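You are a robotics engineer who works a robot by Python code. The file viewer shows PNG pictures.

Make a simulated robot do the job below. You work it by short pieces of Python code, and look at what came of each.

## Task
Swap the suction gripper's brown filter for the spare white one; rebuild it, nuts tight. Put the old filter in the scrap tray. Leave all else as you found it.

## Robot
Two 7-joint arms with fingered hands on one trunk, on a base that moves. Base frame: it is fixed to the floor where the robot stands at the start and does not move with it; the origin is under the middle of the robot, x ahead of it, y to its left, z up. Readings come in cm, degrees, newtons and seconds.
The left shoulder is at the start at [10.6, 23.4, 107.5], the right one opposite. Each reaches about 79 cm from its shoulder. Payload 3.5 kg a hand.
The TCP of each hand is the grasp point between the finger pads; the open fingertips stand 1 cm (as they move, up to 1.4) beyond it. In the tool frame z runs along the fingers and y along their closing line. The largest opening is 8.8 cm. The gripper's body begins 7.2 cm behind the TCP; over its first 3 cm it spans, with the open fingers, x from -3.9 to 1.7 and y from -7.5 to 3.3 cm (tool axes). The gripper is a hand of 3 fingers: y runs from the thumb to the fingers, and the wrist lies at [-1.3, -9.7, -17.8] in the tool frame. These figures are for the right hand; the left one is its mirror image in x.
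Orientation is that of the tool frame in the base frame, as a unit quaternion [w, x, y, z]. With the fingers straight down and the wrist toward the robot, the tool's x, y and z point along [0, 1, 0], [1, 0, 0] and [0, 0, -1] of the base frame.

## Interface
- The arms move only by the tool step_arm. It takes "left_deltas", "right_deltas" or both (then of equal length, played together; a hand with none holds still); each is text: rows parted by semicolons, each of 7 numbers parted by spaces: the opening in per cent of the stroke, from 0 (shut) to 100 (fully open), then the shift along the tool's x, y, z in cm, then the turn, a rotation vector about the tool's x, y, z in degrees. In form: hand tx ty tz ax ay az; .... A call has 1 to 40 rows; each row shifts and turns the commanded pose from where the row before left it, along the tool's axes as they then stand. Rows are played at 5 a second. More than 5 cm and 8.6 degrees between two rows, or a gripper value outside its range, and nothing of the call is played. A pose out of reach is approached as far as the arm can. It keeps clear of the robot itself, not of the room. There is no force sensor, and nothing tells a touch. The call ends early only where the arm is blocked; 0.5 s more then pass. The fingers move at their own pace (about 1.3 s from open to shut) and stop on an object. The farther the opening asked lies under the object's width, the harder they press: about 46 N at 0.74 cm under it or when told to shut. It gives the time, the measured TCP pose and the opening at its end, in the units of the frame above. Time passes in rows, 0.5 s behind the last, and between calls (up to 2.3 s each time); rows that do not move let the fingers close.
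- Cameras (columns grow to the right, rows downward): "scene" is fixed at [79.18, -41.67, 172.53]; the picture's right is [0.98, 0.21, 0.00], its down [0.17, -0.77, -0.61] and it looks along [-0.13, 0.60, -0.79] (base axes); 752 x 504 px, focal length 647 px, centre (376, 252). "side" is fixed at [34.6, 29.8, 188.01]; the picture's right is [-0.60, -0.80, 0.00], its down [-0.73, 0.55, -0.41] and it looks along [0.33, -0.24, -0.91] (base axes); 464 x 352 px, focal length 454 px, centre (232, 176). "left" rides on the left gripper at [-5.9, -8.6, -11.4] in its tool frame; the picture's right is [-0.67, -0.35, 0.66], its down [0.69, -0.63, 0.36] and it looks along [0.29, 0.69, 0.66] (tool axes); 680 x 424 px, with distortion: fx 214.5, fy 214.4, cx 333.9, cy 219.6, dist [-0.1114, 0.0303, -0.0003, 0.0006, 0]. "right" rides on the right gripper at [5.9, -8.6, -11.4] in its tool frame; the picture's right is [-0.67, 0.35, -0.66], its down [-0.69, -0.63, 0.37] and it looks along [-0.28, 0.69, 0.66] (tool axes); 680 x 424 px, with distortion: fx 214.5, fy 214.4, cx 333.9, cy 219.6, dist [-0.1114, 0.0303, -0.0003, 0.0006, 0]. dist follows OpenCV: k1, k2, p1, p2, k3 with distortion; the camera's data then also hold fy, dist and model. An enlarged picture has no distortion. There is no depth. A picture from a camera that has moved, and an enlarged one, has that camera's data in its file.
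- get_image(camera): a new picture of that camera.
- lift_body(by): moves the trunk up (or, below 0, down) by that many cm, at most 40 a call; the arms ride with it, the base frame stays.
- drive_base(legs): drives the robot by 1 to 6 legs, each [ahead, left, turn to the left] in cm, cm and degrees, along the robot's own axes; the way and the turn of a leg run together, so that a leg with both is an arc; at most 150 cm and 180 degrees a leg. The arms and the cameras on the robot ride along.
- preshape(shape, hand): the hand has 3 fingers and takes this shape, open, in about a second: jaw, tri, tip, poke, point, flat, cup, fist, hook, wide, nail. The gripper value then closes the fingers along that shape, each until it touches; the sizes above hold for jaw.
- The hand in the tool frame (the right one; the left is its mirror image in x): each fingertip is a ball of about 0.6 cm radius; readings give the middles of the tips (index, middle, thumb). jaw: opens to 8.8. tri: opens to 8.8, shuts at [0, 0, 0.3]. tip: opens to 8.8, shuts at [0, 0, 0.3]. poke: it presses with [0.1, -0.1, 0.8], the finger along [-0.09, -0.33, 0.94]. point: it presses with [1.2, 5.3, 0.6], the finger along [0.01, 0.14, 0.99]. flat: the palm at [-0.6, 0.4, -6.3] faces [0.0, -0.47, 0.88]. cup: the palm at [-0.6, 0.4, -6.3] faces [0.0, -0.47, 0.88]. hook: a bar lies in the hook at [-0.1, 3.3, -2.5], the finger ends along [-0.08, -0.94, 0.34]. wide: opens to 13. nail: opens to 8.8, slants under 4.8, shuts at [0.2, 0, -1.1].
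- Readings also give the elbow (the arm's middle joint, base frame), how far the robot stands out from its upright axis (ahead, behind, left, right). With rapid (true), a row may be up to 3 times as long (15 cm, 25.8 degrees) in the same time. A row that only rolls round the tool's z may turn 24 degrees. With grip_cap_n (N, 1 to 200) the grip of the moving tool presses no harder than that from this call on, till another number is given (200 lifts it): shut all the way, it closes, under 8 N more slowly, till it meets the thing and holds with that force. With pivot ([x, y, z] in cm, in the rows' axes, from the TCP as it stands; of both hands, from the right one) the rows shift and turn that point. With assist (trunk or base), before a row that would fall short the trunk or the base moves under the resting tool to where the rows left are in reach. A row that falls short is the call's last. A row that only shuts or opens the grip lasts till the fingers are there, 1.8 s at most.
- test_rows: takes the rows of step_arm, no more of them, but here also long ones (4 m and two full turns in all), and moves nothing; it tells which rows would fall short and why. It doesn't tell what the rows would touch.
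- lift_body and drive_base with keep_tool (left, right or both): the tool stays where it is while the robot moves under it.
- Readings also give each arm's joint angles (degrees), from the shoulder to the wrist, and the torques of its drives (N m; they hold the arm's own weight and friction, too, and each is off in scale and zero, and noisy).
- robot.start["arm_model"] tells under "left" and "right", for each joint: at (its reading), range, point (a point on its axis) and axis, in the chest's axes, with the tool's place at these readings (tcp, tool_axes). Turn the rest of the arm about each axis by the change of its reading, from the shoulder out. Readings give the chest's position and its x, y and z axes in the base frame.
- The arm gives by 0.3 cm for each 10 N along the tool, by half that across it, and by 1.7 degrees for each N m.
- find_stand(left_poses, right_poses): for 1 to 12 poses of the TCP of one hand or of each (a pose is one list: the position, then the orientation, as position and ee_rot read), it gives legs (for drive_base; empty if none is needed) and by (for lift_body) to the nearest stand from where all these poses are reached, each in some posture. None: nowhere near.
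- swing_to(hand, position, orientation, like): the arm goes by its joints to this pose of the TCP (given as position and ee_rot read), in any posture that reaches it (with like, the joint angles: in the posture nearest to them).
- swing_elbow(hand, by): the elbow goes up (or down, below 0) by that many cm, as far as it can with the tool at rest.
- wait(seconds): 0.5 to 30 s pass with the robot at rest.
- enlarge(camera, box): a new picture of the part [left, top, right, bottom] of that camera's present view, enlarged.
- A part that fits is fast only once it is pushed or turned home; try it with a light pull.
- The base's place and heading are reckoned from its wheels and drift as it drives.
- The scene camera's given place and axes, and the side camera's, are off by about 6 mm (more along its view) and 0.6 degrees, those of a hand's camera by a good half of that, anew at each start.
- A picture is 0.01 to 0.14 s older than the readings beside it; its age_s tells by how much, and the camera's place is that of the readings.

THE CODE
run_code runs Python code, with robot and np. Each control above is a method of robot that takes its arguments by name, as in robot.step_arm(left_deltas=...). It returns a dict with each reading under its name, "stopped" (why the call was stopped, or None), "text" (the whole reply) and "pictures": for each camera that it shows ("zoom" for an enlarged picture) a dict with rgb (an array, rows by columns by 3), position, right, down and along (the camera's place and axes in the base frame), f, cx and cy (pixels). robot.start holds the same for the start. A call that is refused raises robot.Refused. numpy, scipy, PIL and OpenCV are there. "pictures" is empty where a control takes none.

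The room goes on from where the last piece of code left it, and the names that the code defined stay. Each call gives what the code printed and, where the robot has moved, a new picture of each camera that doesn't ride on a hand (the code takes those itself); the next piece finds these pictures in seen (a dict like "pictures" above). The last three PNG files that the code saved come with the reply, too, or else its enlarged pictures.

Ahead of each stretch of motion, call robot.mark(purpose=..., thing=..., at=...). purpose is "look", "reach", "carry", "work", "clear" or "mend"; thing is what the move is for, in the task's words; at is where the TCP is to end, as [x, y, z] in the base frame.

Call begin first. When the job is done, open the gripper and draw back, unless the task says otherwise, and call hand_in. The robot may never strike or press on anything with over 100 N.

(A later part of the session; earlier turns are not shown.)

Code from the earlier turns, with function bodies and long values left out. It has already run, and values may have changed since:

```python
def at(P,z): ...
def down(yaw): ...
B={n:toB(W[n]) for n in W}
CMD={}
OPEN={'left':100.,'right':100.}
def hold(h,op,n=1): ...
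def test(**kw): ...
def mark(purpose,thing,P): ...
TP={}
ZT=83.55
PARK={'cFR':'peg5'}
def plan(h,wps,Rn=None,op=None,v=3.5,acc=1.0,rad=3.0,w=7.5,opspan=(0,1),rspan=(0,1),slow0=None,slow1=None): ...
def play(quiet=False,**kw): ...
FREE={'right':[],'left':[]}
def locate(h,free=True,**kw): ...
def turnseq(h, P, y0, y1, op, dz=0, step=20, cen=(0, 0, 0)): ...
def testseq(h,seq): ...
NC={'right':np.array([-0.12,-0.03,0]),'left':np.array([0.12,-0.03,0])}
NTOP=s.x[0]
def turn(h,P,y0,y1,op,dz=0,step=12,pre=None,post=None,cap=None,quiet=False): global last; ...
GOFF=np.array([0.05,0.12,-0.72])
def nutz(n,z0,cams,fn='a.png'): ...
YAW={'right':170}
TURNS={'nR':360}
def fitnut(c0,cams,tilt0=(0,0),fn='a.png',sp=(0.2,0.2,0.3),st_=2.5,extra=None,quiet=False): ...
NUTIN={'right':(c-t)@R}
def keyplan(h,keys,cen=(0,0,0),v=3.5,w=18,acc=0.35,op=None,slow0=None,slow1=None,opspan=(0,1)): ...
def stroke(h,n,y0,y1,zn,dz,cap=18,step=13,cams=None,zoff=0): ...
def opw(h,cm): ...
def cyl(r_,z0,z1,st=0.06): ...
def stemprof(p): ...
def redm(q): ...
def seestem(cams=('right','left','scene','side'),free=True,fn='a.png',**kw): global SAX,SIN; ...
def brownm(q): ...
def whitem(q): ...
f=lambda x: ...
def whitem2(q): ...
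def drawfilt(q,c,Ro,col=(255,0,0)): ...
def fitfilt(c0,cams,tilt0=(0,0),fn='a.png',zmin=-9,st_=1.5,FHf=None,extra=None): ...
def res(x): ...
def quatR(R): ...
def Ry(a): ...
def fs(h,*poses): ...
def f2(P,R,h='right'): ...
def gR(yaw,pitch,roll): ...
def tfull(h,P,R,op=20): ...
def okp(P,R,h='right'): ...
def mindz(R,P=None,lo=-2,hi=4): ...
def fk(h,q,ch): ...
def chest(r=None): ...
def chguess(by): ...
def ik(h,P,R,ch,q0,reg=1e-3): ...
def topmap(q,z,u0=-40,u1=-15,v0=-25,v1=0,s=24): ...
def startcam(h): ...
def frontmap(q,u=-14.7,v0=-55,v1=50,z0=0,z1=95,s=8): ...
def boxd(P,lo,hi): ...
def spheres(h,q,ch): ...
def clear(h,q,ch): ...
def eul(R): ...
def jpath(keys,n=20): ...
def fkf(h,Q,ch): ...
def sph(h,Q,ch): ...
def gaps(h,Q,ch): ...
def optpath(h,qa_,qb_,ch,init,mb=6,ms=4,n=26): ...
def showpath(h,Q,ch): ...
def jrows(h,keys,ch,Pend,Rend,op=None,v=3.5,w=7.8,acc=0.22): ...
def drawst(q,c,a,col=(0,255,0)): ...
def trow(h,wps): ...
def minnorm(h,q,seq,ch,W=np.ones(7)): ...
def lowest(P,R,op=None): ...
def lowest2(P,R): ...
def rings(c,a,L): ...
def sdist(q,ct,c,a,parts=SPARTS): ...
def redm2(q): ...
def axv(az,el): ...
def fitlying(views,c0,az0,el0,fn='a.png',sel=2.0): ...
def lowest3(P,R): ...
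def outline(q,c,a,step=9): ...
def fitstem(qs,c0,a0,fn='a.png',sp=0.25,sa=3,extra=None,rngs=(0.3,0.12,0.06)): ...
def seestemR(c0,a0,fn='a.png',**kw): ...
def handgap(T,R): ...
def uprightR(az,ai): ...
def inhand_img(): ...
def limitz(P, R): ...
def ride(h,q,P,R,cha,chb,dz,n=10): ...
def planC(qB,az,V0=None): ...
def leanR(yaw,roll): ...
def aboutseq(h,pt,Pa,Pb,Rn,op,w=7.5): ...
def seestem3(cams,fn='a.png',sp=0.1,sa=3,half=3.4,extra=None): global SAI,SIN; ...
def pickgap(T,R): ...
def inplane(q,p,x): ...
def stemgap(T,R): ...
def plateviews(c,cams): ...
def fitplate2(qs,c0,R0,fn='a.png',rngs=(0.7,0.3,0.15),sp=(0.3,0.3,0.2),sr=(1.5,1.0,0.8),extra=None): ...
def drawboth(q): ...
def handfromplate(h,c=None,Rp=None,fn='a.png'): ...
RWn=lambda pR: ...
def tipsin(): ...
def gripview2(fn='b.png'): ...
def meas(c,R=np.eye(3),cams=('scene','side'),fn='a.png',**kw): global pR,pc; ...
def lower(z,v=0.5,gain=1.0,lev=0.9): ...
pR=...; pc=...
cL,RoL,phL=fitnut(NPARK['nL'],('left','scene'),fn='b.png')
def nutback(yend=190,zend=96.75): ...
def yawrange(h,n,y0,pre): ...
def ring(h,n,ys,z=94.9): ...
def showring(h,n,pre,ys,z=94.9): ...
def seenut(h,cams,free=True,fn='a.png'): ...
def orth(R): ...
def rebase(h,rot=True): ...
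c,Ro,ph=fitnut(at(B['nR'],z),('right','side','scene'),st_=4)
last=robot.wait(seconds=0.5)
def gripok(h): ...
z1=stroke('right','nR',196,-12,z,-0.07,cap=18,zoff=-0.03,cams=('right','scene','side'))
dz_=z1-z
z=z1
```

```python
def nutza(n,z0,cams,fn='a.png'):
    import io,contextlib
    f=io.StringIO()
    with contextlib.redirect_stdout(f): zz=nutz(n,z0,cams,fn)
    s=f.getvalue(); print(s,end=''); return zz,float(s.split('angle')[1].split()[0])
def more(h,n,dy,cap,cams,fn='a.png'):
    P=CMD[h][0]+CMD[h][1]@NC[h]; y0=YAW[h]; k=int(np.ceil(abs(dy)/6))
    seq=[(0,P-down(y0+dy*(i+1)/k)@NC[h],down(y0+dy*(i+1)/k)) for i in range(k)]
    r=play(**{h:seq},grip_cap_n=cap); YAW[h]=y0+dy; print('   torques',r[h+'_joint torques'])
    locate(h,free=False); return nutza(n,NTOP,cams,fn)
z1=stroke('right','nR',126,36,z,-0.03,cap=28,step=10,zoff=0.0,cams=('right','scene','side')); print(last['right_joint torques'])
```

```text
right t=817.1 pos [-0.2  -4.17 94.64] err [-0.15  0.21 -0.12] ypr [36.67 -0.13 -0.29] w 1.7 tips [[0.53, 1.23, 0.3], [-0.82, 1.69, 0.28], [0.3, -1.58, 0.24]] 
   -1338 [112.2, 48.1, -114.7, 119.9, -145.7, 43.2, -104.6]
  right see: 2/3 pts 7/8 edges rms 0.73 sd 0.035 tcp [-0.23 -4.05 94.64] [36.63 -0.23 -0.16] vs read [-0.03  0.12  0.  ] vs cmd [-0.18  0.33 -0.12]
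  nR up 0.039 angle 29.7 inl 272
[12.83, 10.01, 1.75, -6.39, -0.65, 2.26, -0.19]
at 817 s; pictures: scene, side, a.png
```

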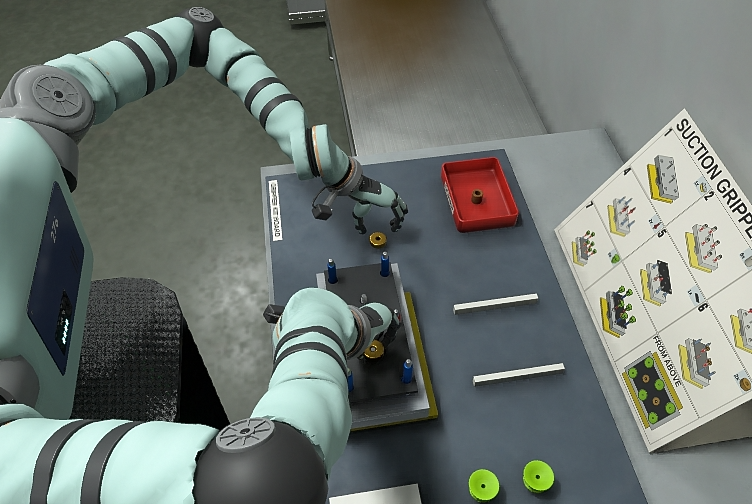

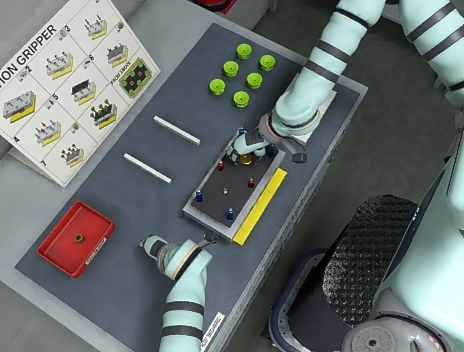

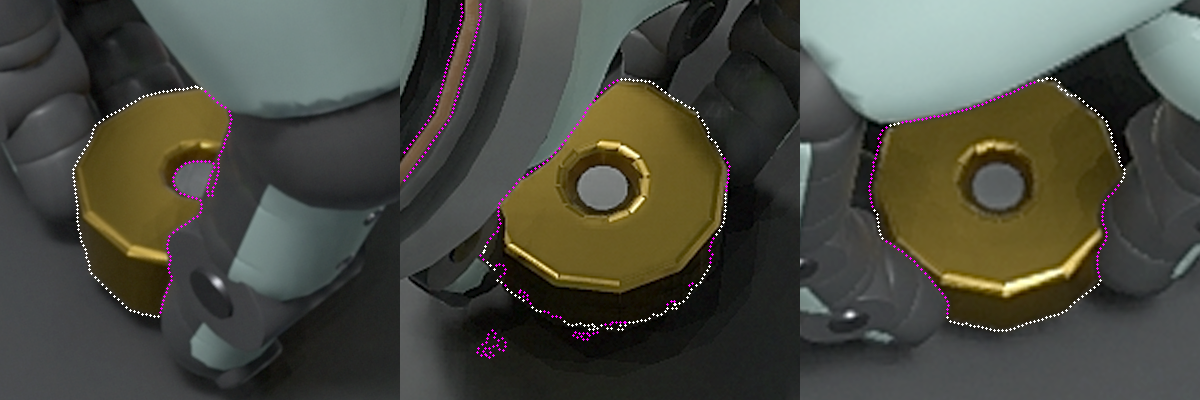

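```python
print(nutza('nR',NTOP,('scene','side'),fn='p1.png'))
z,a=more('right','nR',-14,32,('right','scene','side'))
print(nutza('nR',NTOP,('scene','side'),fn='b.png'))
```

```text
nR up 0.061 angle 0.7 inl 187
(np.float64(95.13808393345985), 0.7)
right t=818.1 pos [-0.18 -3.92 94.69] err [-0.16  0.45 -0.07] ypr [22.57  0.06 -0.36] w 1.57 tips [[0.57, 1.16, 0.37], [-1.1, 1.7, 0.24], [0.0, -1.61, 0.17]] 
   torques [12.37, 11.49, 0.58, -5.99, -0.37, 3.22, -0.26]
  right see: 3/4 pts 14/16 edges rms 0.36 sd 0.015 tcp [-0.24 -3.88 94.65] [22.47  0.   -0.32] vs read [-0.05  0.04 -0.04] vs cmd [-0.21  0.49 -0.12]
  nR up 0.014 angle 21.4 inl 280
  nR up 0.025 angle 22.0 inl 215
(np.float64(95.1023502866478), 22.0)
at 818 s; pictures: scene, side, p1.png, a.png, b.png
```

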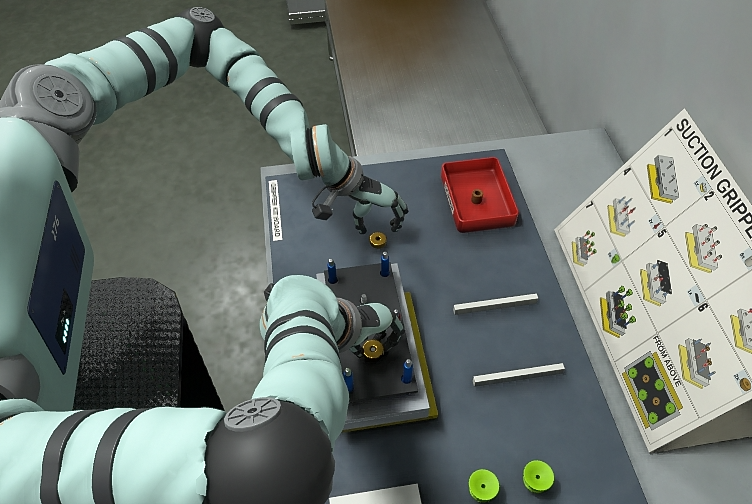

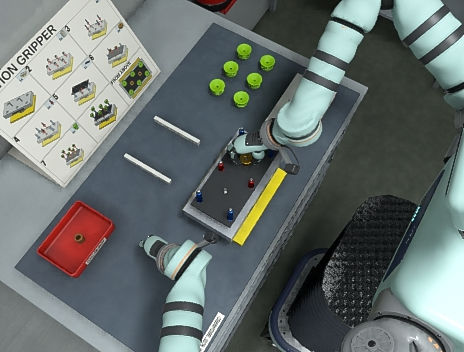

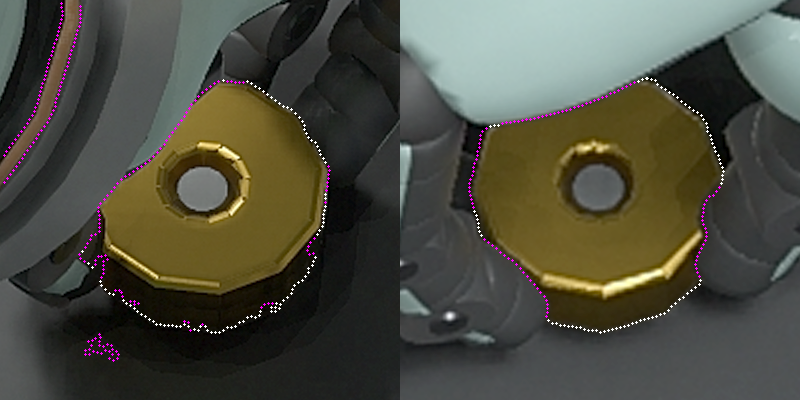

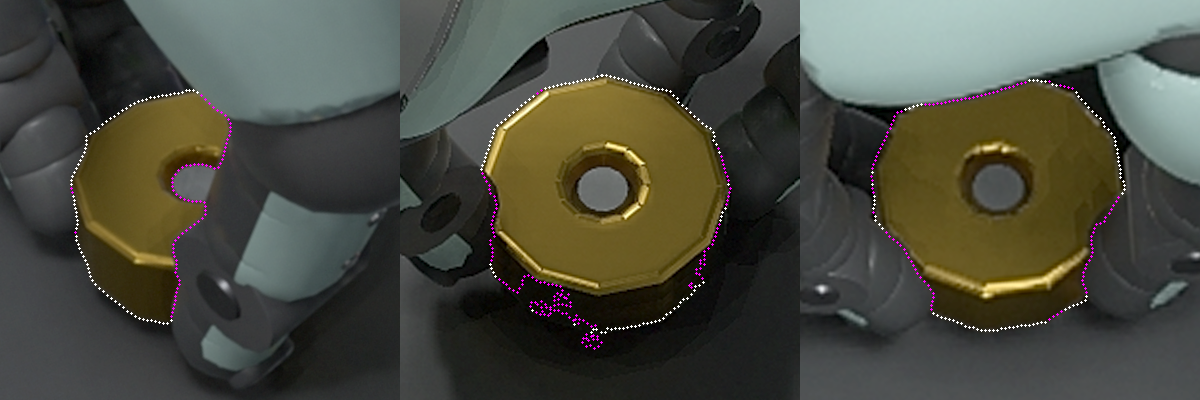

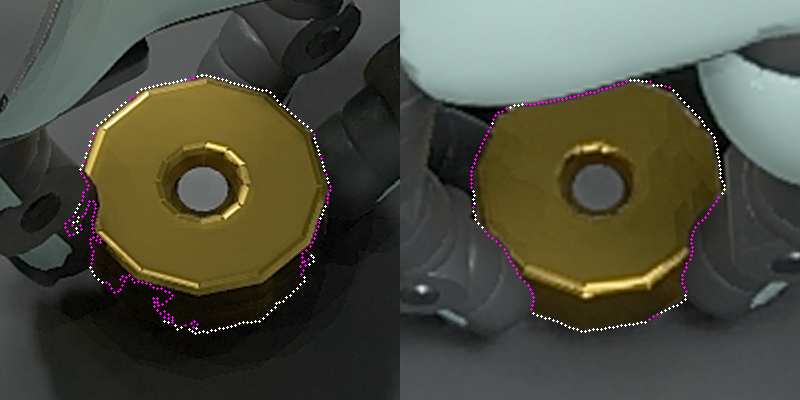

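```python
r=play(right=hold('right',44)); print(r['right_joint torques'])
t,R=locate('right'); print('axis',(t+R@NC['right']).round(2))
print(nutza('nR',NTOP,('right','scene','side'),fn='a.png')); print(nutza('nR',NTOP,('scene','side'),fn='b.png'))
pc,pR=fitplate2(plateviews(np.array([0,0,93.37]),('scene','side')),pc,pR,fn='p1.png',rngs=(0.3,0.15))
```

```text
right t=819.6 pos [ 0.1  -4.6  94.88] err [ 0.12 -0.24  0.11] ypr [22.27 -0.04 -0.41] w 4.01 tips [[0.47, 2.58, 0.28], [-1.0, 2.63, 0.29], [0.07, -2.68, 0.21]] 
[11.51, 3.94, 3.76, -2.2, -0.31, -0.06, 0.02]
  right see: 4/5 pts 13/15 edges rms 0.66 sd 0.015 tcp [ 0.   -4.41 94.75] [22.17 -0.08 -0.41] vs read [-0.1   0.19 -0.14] vs cmd [ 0.02 -0.05 -0.02]
axis [ 0.02 -4.55 94.75]
  nR up 0.038 angle 19.2 inl 396
(np.float64(95.11581552657304), 19.2)
  nR up 0.088 angle 21.1 inl 253
(np.float64(95.16588661902168), 21.1)
  plate [-0.09  0.09 93.41] rot [-0.12 -0.48 -0.07] sd [0.01 0.01 0.02 0.1  0.23 0.05] [77, 104] 208
at 820 s; pictures: scene, side, a.png, b.png, p1.png
```

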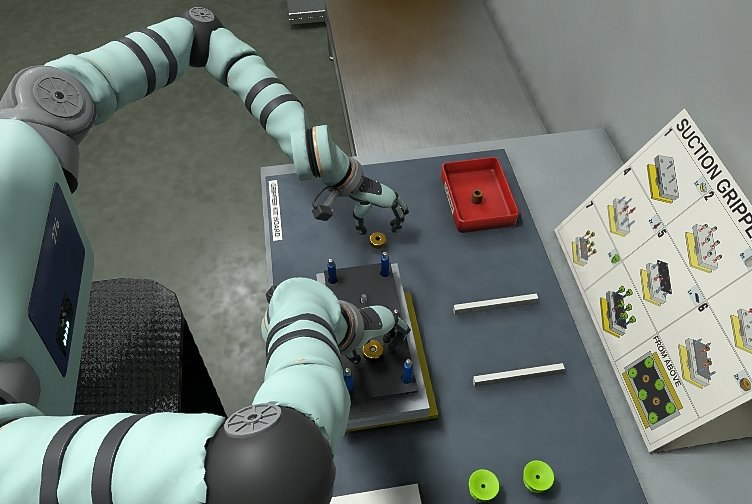

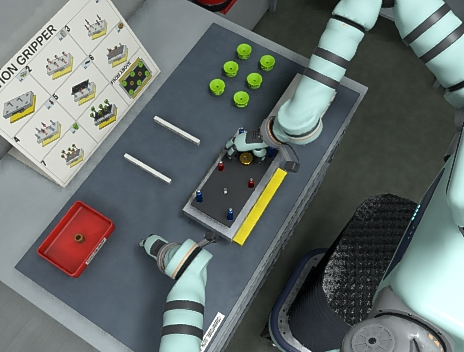

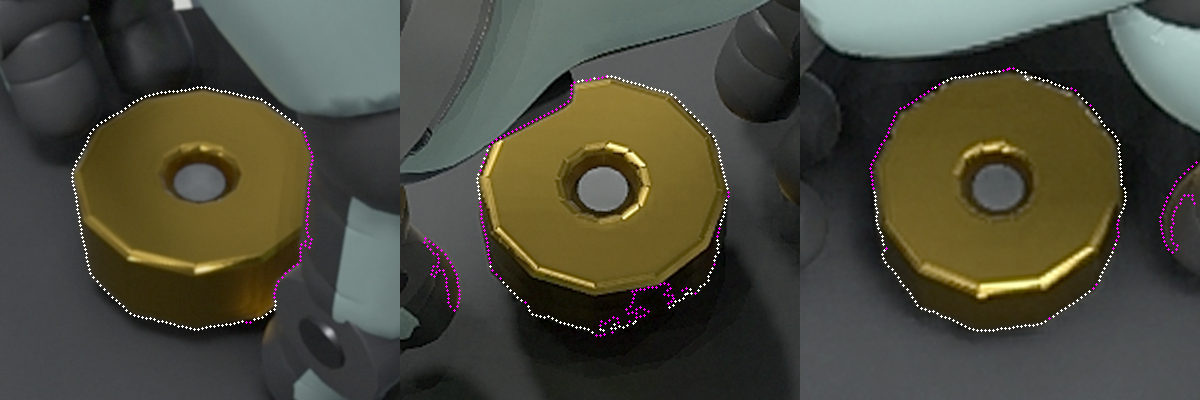

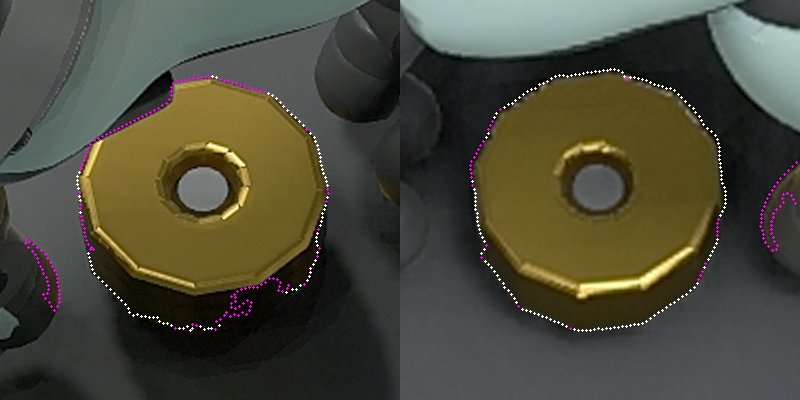

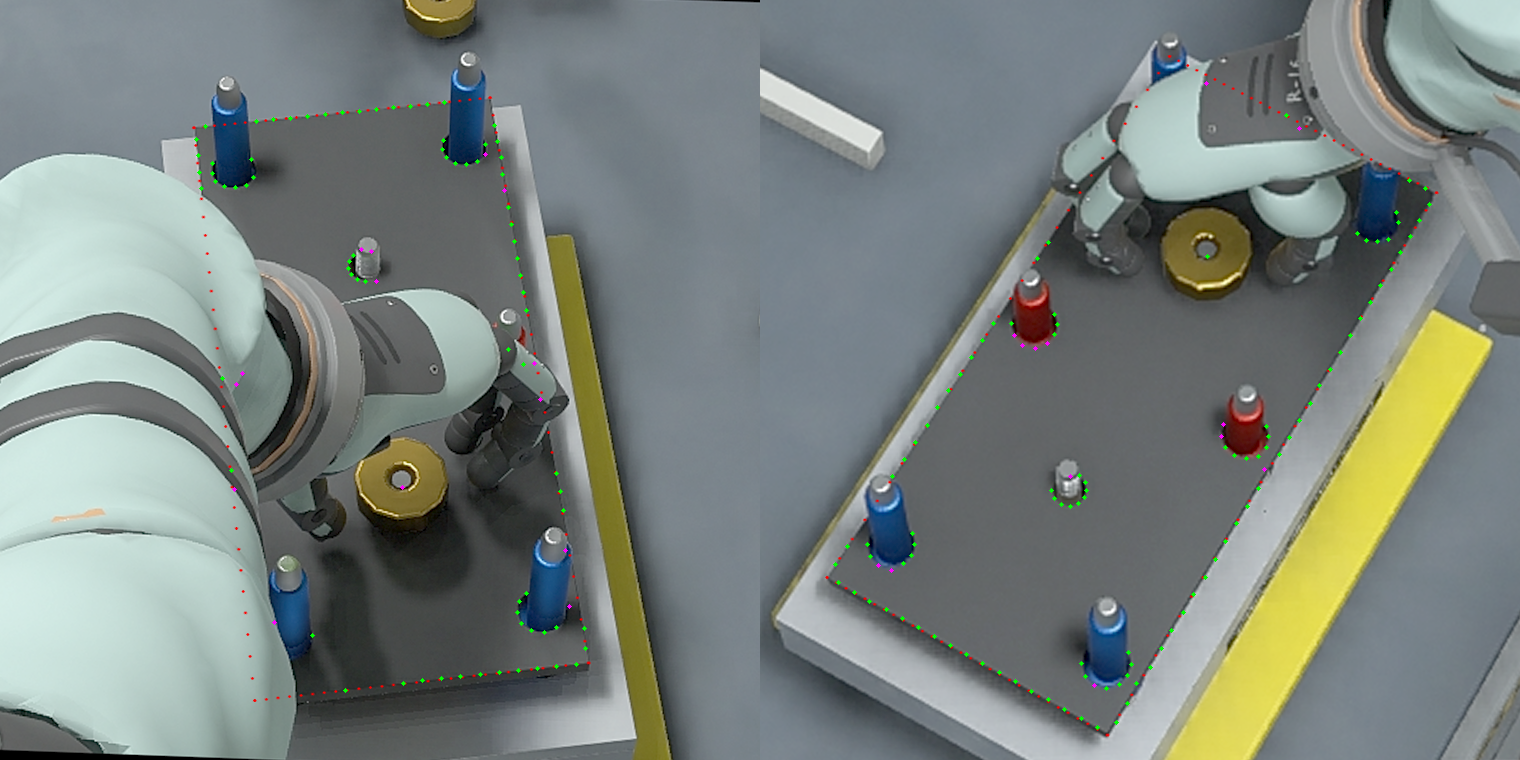

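```python
def firm(h,n,dy,cap,cams):
    rebase(h); P=at(B[n],94.74); y0=YAW[h]; k=int(np.ceil(abs(dy)/6)); cen=NC[h]
    seq=[(0,P-down(y0)@cen,down(y0))]+hold(h,0,0)+[(0,P-down(y0)@cen,down(y0))]*4+[(0,P-down(y0+dy*(i+1)/k)@cen,down(y0+dy*(i+1)/k)) for i in range(k)]
    r=play(**{h:seq},grip_cap_n=cap); YAW[h]=y0+dy; print('   torques',r[h+'_joint torques'])
    locate(h,free=False); return nutza(n,NTOP,cams)
z,a=firm('right','nR',-32,36,('right','scene','side'))
```

```text
right t=822.3 pos [ 0.01 -4.26 94.72] err [-0.05  0.12 -0.02] ypr [-9.72  0.08 -0.24] w 1.89 tips [[0.5, 1.43, 0.32], [-0.78, 1.61, 0.32], [-0.1, -1.71, 0.22]] 
   torques [10.72, 5.8, 2.01, -1.97, 0.18, 1.18, -0.05]
  right see: 3/3 pts 35/36 edges rms 0.62 sd 0.014 tcp [ 0.04 -4.28 94.71] [-9.47  0.01 -0.08] vs read [ 0.03 -0.02 -0.01] vs cmd [-0.02  0.1  -0.03]
  nR up -0.021 angle 28.1 inl 327
at 822 s; pictures: scene, side, a.png
```

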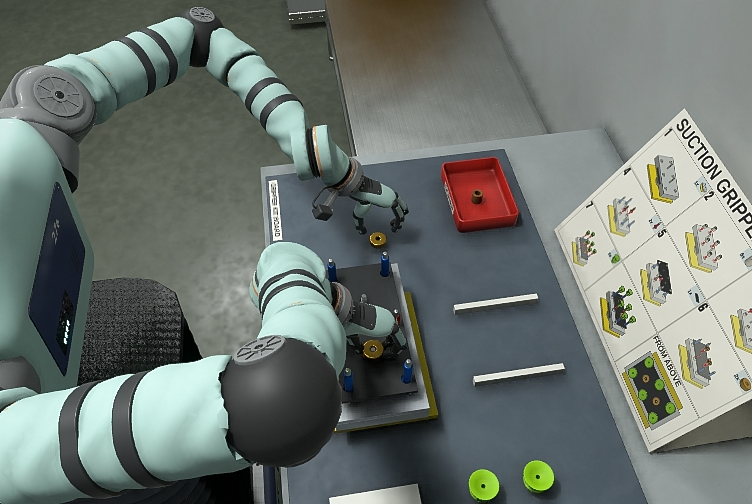

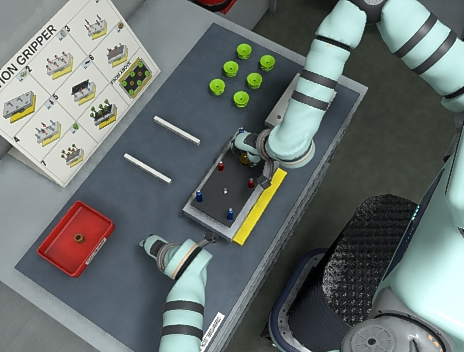

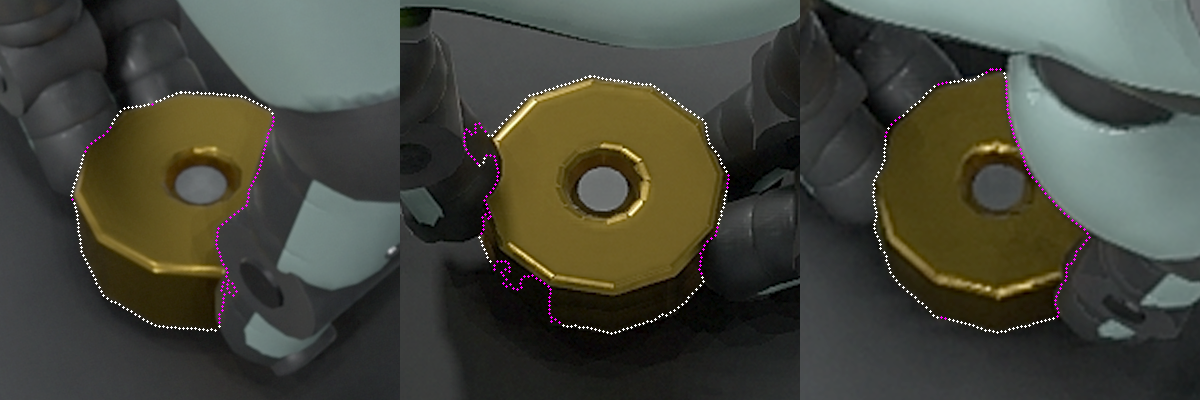

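```python
def regrip_firm(h,n,y0,y1,cap,cams):
    rebase(h); P=at(B[n],94.74); cen=NC[h]; k=int(np.ceil(abs(y1-y0)/6)); d=CMD[h][0]+CMD[h][1]@cen-P
    back=turnseq(h,P,YAW[h],y0,44,step=18,cen=cen); back=[(o,p+d*max(0,1-(i+1)/3),R) for i,(o,p,R) in enumerate(back)]
    pre=hold(h,44)+back+[(0,back[-1][1],back[-1][2])]*4
    r=turn(h,P,y0,y1,0,step=7,pre=pre,cap=cap); YAW[h]=y1; print('   torques',r[h+'_joint torques'])
    locate(h,free=False); return nutza(n,NTOP,cams)
z,a=regrip_firm('right','nR',26,-10,36,('right','scene','side'))
```

```text
right t=828.1 pos [-0.03 -4.21 94.68] err [-0.08  0.17 -0.06] ypr [-9.24  0.17 -0.16] w 1.62 tips [[0.79, 1.36, 0.28], [-1.02, 1.67, 0.28], [-0.45, -1.68, 0.23]] 
   torques [12.34, 8.03, 2.32, -3.05, -0.2, 1.45, 0.04]
  right see: 3/3 pts 34/35 edges rms 0.67 sd 0.014 tcp [ 0.   -4.22 94.67] [-9.19  0.19 -0.21] vs read [ 0.03 -0.01 -0.01] vs cmd [-0.05  0.16 -0.07]
  nR up -0.023 angle 13.9 inl 318
at 828 s; pictures: scene, side, a.png
```

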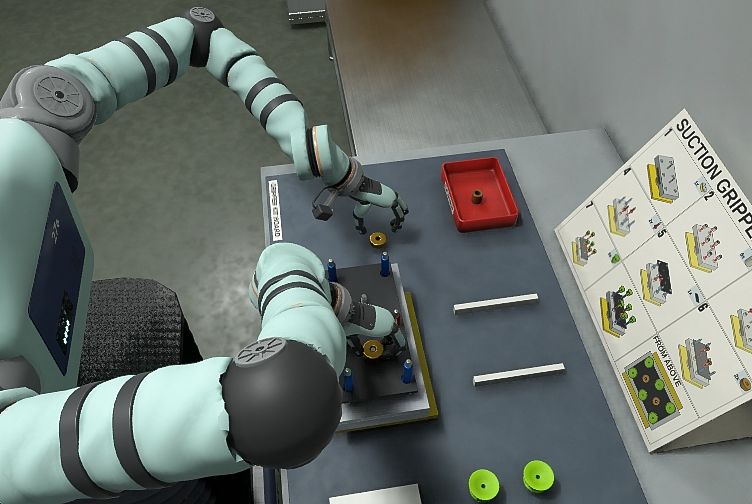

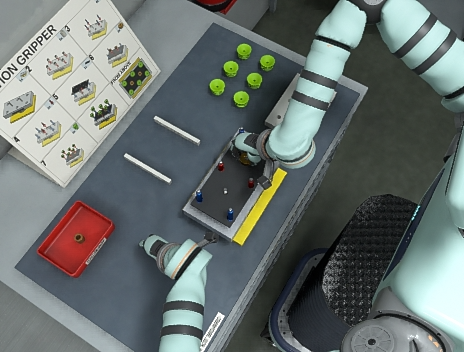

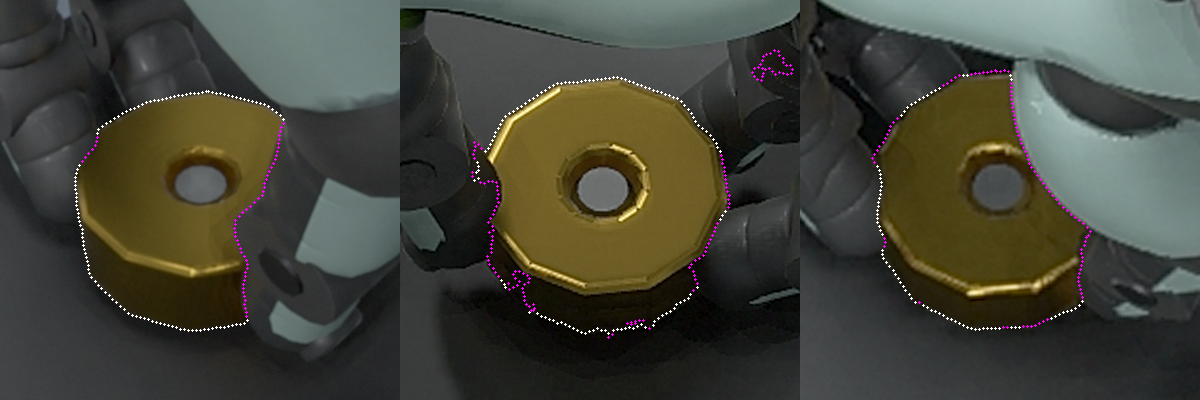

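```python
z,a=regrip_firm('right','nR',28,-10,38,('right','scene','side'))
```

```text
right t=833.6 pos [ 0.03 -4.04 94.6 ] err [-0.03  0.34 -0.14] ypr [-8.83  0.4  -0.27] w 1.58 tips [[0.84, 1.3, 0.27], [-1.08, 1.66, 0.25], [-0.7, -1.66, 0.21]] 
   torques [11.82, 7.33, 2.19, -3.26, -0.02, 1.41, 0.11]
  right see: 1/2 pts 35/36 edges rms 0.50 sd 0.017 tcp [ 0.   -4.14 94.69] [-8.81  0.29 -0.22] vs read [-0.02 -0.1   0.09] vs cmd [-0.05  0.24 -0.05]
  nR up -0.034 angle 25.8 inl 297
at 834 s; pictures: scene, side, a.png
```

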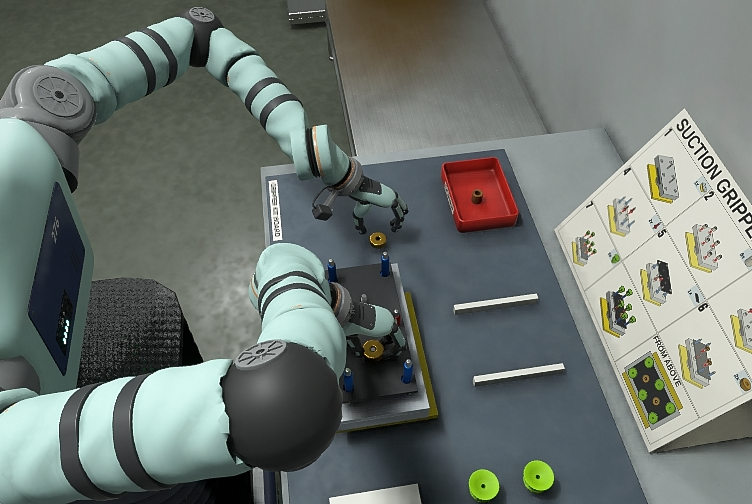

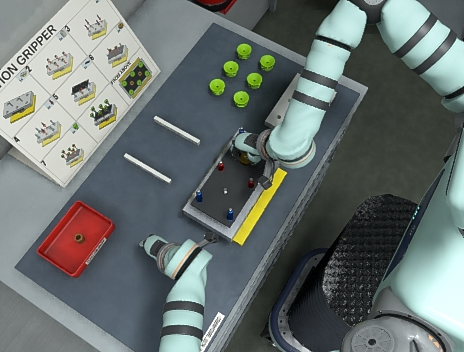

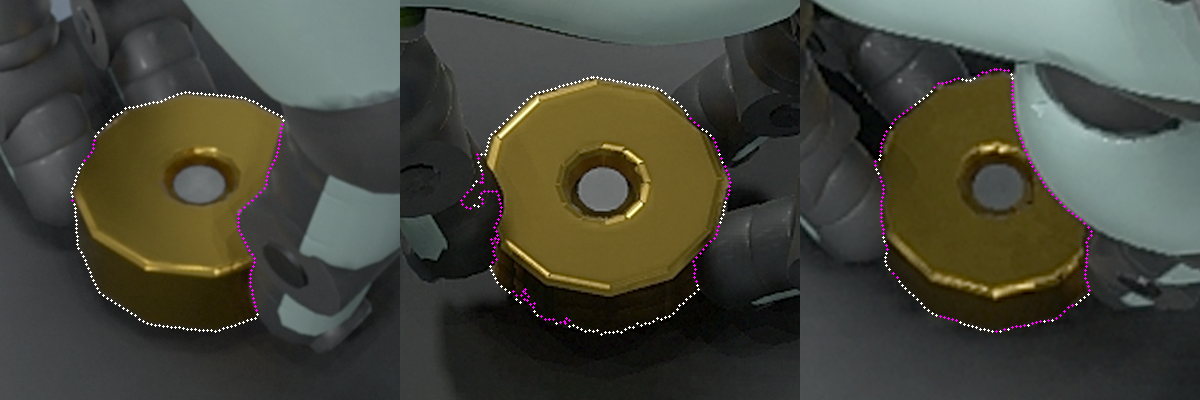

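```python
FREE['left']=[]; locate('left'); rebase('left')
c_l,_,ph=fitnut(cL,('left',),sp=(0.25,0.25,0.1),st_=0.3,fn='p1.png')
NC['left']=np.array([0.14,-0.02,0]); GLn=at(c_l,c_l[2]-0.38)-down(8)@NC['left']
sl=plan('left',[GLn+[0,0,1.3],GLn],down(8),op=44,v=0.9,acc=0.4,rad=0.8,rspan=(0,0.6))
mark('clear','right nut',at(B['nR'],100.5))
r=play(right=hold('right',44)); assert last['right_fingertips'][2][1]>-3.1
t,R=locate('right'); zR,aR=nutza('nR',NTOP,('right','scene','side'),fn='b.png'); rebase('right'); t0=CMD['right'][0].copy()
def parked(n): return at(B[PARK[n]],ZT+2.8)
G=parked('cFL')+GOFF
sr=plan('right',[at(t0,101),[14,-18.5,100],G+[0,0,6],G+[0,0,2.6]],down(0),op=62,v=3.3,acc=0.6,rad=[2,7,2.5],slow0=(1.5,1.0),rspan=(0.12,0.7),opspan=(0.35,0.85))
print(len(sr),test(right=sr),test(left=sl))
for o,P,R in sr[:9]: print(round(o),P.round(1))
sl=hold('left',OPEN['left'],max(0,len(sr)-len(sl)-2))+sl
mark('reach','left nut',GLn)
r=play(right=sr,left=sl)
r=play(left=hold('left',0),grip_cap_n=15)
t,R=locate('left',free=False); c,Ro,ph=fitnut(t+R@[0.14,0,-0.38],('left','scene'),st_=4,fn='a.png'); NUTIN['left']=(c-t)@R; print(NUTIN['left'].round(2))
```

```text
left see: 0/0 pts 9/9 edges rms 0.05 sd 0.106 tcp [ 5.27 22.74 87.73] [ 0.01 -0.48  0.11] vs read [-0.03 -0.06  0.01] vs cmd [ 0.18  0.1  -0.27]
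  nut fit: top [ 5.183 22.751 84.885] tilt [0.1 0. ] angle 22.8 [154]
right t=835.1 pos [ 0.05 -4.33 94.66] err [ 0.    0.05 -0.08] ypr [-9.72  0.17 -0.16] w 3.96 tips [[0.66, 2.43, 0.34], [-0.92, 2.49, 0.31], [-0.06, -2.59, 0.18]] 
  right see: 3/3 pts 36/37 edges rms 0.65 sd 0.014 tcp [ 0.05 -4.37 94.65] [-9.8   0.21 -0.18] vs read [-0.   -0.04 -0.01] vs cmd [-0.    0.01 -0.09]
  nR up -0.025 angle 23.5 inl 350
17 ok ok
44 [ 0.1 -4.4 95.2]
44 [ 0.1 -4.4 96.2]
44 [ 0.1 -4.4 97.5]
44 [ 0.1 -4.4 99.3]
44 [  1.2  -5.5 100.9]
44 [  3.3  -7.7 100.8]
44 [  5.6 -10.  100.6]
47 [  7.9 -12.3 100.4]
50 [ 10.1 -14.6 100.2]
left t=838.9 pos [ 5.13 22.64 84.6 ] err [-0.09  0.03  0.1 ] ypr [8.   0.17 0.22] w 3.96 tips [[-0.54, 2.58, 0.38], [0.88, 2.57, 0.3], [-0.01, -2.66, 0.33]] 
right t=838.9 pos [ 19.63 -22.33  88.19] err [ 0.09  0.01 -0.04] ypr [0.59 0.31 0.2 ] w 5.3 tips [[0.47, 3.29, 0.3], [-0.94, 3.33, 0.26], [-0.01, -3.36, 0.2]] 
left t=840.4 pos [ 5.13 22.65 84.58] err [-0.09  0.04  0.08] ypr [8.   0.17 0.22] w 2.28 tips [[-0.5, 1.62, 0.3], [1.03, 1.69, 0.38], [-0.02, -1.92, 0.2]] 
  left see: 0/0 pts 6/6 edges rms 0.04 sd 0.151 tcp [ 5.13 22.62 84.61] [8.   0.15 0.22] vs read [ 0.   -0.04  0.03] vs cmd [-0.09  0.    0.11]
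  nut fit: top [ 5.044 22.795 85.061] tilt [ 3.  -3.3] angle 23.7 [75, 131]
[ 0.19 -0.06 -0.45]
at 840 s; pictures: scene, side, p1.png, b.png, a.png
```

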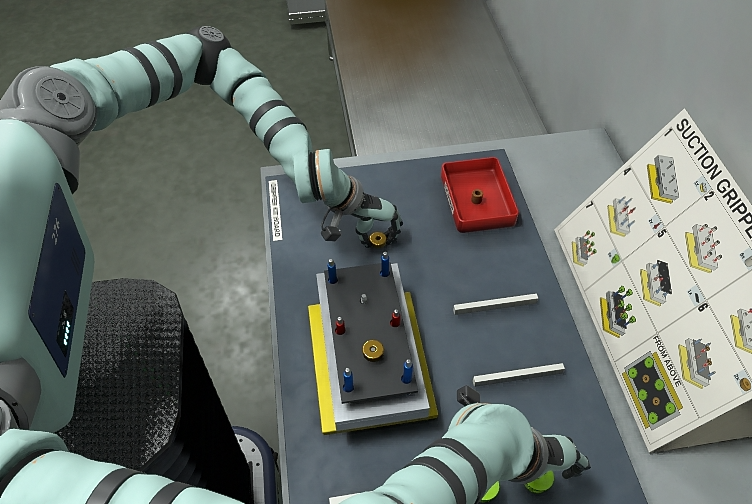

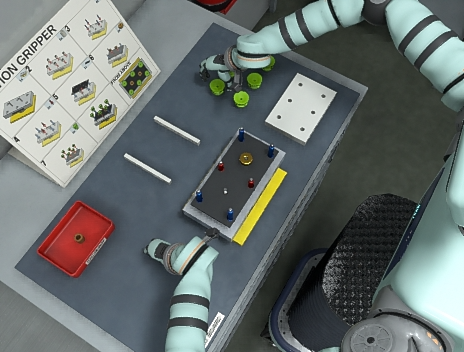

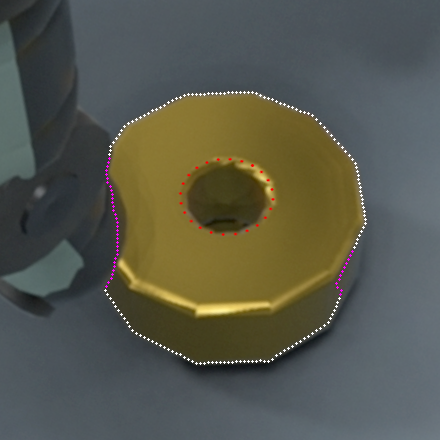

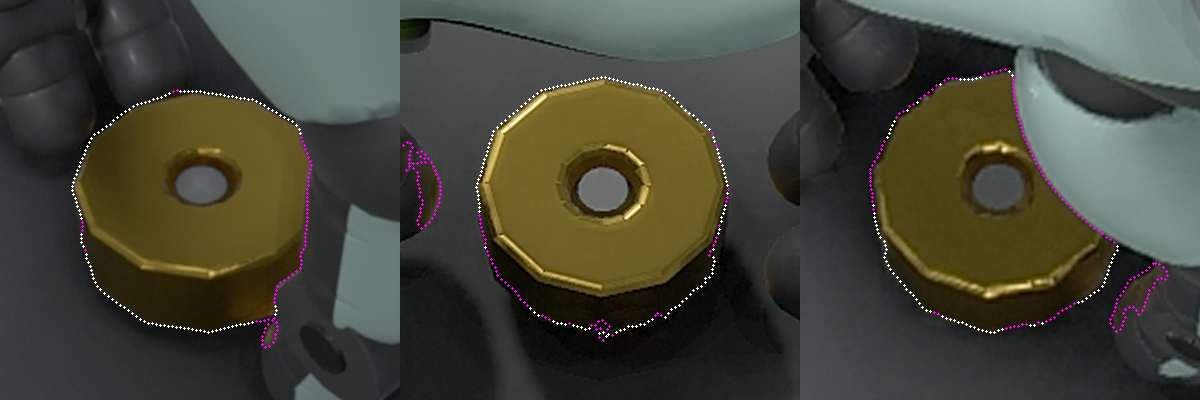

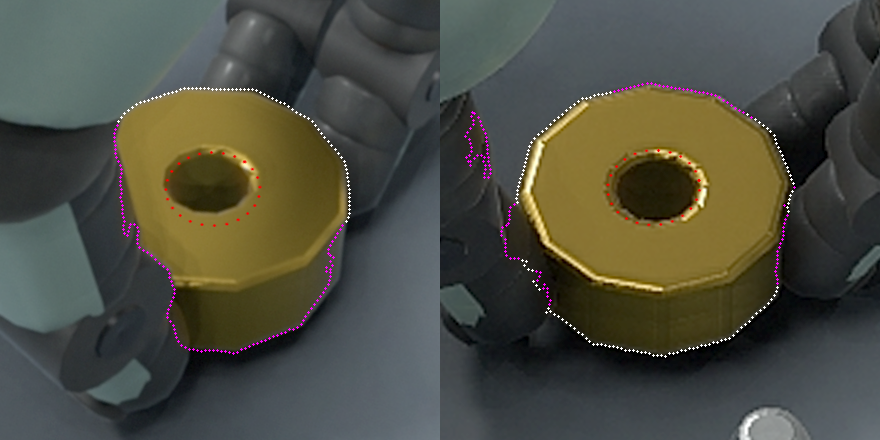

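```python
zend=97.1-0.45
s1=keyplan('left',[(0,0,0,8),(5,22.5,92,8),(3.5,18.5,100.3,9),(0.6,8.5,101.4,10),(0,4.7,99.5,11),(0,4.5,zend,11)],cen=np.array([0.17,-0.04,0]),op=0,slow0=(0.6,0.7),slow1=(0.8,0.7))
tst=test(left=s1); print(len(s1),tst); assert tst=='ok'
mark('carry','left nut',at(B['nL'],95.2))
r=play(left=s1); print(r['left_joint angles'])
FREE['left']=[]
st=seenut('left',('left','scene','side'))
```

```text
14 ok
left t=843.5 pos [ 0.07  4.24 96.58] err [-0.   -0.1  -0.07] ypr [10.93  0.29  0.02] w 2.0 tips [[-0.43, 1.47, 0.29], [1.0, 1.73, 0.41], [-0.14, -1.8, 0.35]] 
[85.5, 40.4, -77.3, 119.2, 88.9, -118.9, 147.1]
  left see: 0/2 pts 31/31 edges rms 0.35 sd 0.037 tcp [-0.02  4.27 96.6 ] [10.85  0.19  0.24] vs read [-0.09  0.03  0.02] vs cmd [-0.09 -0.07 -0.05]
  nut fit: top [-0.104  4.603 97.044] tilt [-2.3  1.6] angle 0.7 [101, 181, 63]
   in hand [ 0.35 -0.02 -0.45] foot [-0.15  4.54 95.41]
at 844 s; pictures: scene, side, a.png
```

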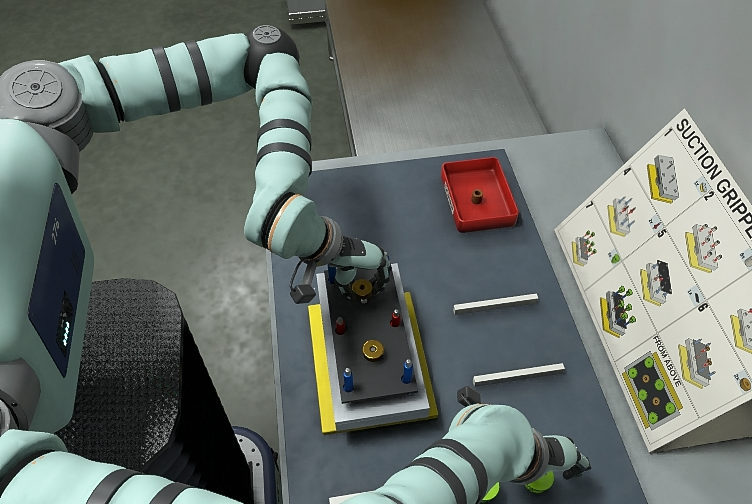

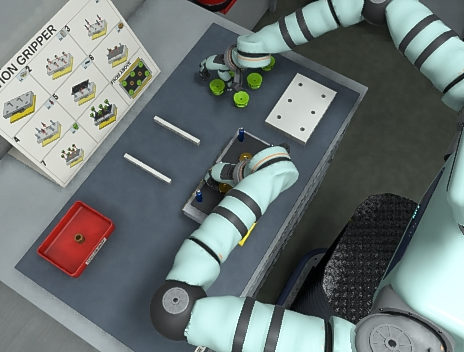

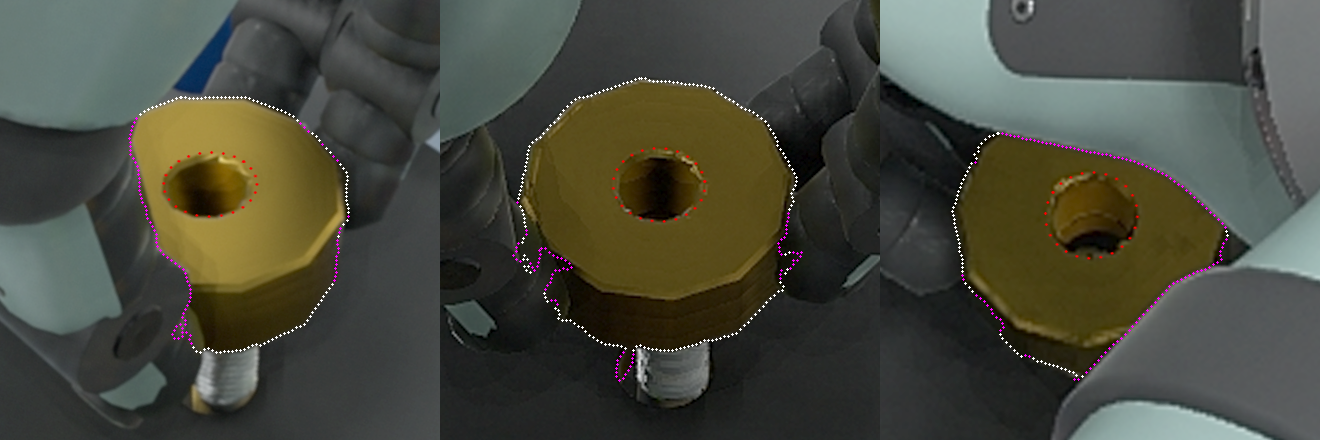

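```python
c,Ro,bot=st; mid=bot+Ro[:,2]*0.4; d=np.array([-mid[0],4.5-mid[1],NTOP+0.43-c[2]]); t0,R0=CMD['left']
r=play(left=plan('left',[t0+d*[1,1,0.1],t0+d],v=0.4,acc=0.3,rad=0.1))
st=seenut('left',('left','scene','side'),free=False); print('up',st[0][2]-NTOP)
```

```text
left t=844.8 pos [ 0.19  4.23 95.21] err [-0.02 -0.06  0.09] ypr [10.93  0.33  0.17] w 2.12 tips [[-0.43, 1.47, 0.29], [1.03, 1.69, 0.26], [-0.1, -1.85, 0.16]] 
  left see: 0/1 pts 29/29 edges rms 0.33 sd 0.032 tcp [ 0.16  4.14 95.1 ] [10.86  0.14  0.32] vs read [-0.03 -0.09 -0.1 ] vs cmd [-0.05 -0.15 -0.01]
  nut fit: top [ 0.037  4.474 95.594] tilt [-0.4  0.8] angle 0.3 [109, 185, 71]
   in hand [ 0.36 -0.06 -0.49] foot [ 0.01  4.46 93.95]
up 0.5168493771234353
at 845 s; pictures: scene, side, a.png
```

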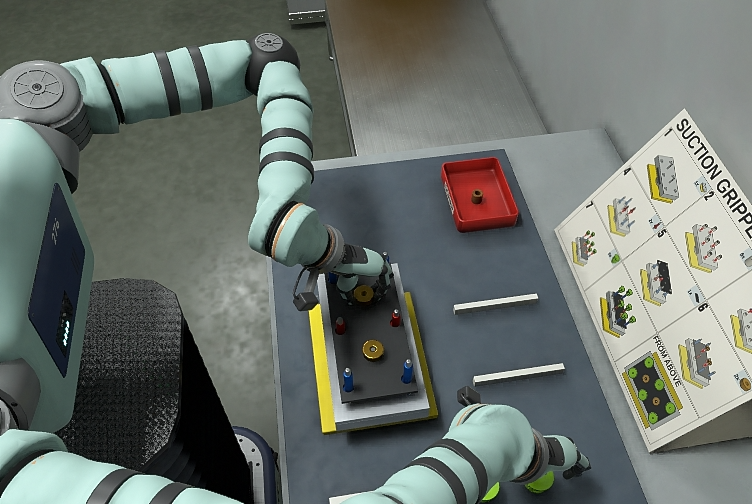

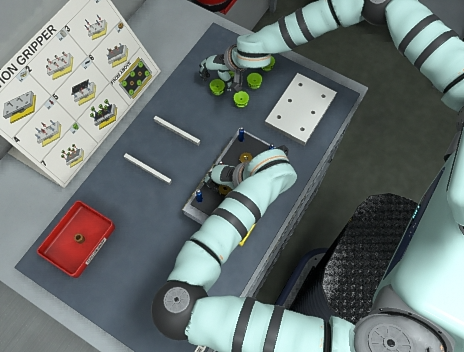

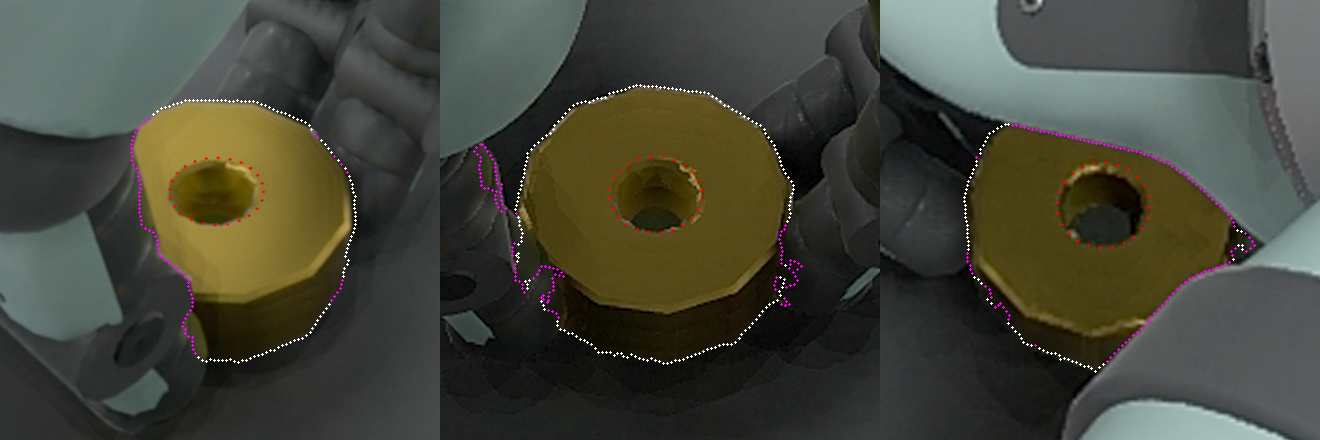

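```python
h='left'; NC[h]=np.array([0.33,-0.04,0]); cen=NC[h]; P=CMD[h][0]+CMD[h][1]@cen; print(P.round(2))
for y1 in(-196,-190,-184,-176):
    t_=testseq(h,turnseq(h,P,11,y1,0,-0.17,13,cen)); print(y1,t_[:120])
    if 'every row' in t_: break
mark('work','left nut',at(B['nL'],94.76))
r=turn(h,P,11,y1,0,dz=-0.17,step=13,cap=16); YAW[h]=y1; TURNS['nL']=y1-11; print(r['left_joint angles'])
locate(h,free=False); z,a=nutza('nL',NTOP+0.43,('left','scene','side')); NC[h]=np.array([0.16,-0.03,0]); YL1=y1
```

```text
[ 0.11  4.6  95.11]
-196 every row is in reach
left t=849.8 pos [ 0.02  4.82 95.15] err [-0.15 -0.11  0.2 ] ypr [163.94  -0.45  -0.4 ] w 2.21 tips [[-0.43, 1.47, 0.29], [0.89, 1.77, 0.34], [-0.11, -1.79, 0.18]] 
[115.6, 18.1, -127.1, 64.9, -58.6, 107.8, -9.6]
  left see: 1/1 pts 12/12 edges rms 0.41 sd 0.062 tcp [ 0.08  4.93 95.12] [164.    -0.6   -0.25] vs read [ 0.07  0.11 -0.03] vs cmd [-0.08 -0.    0.18]
  nL up 0.426 angle 8.8 inl 190
at 850 s; pictures: scene, side, a.png
```

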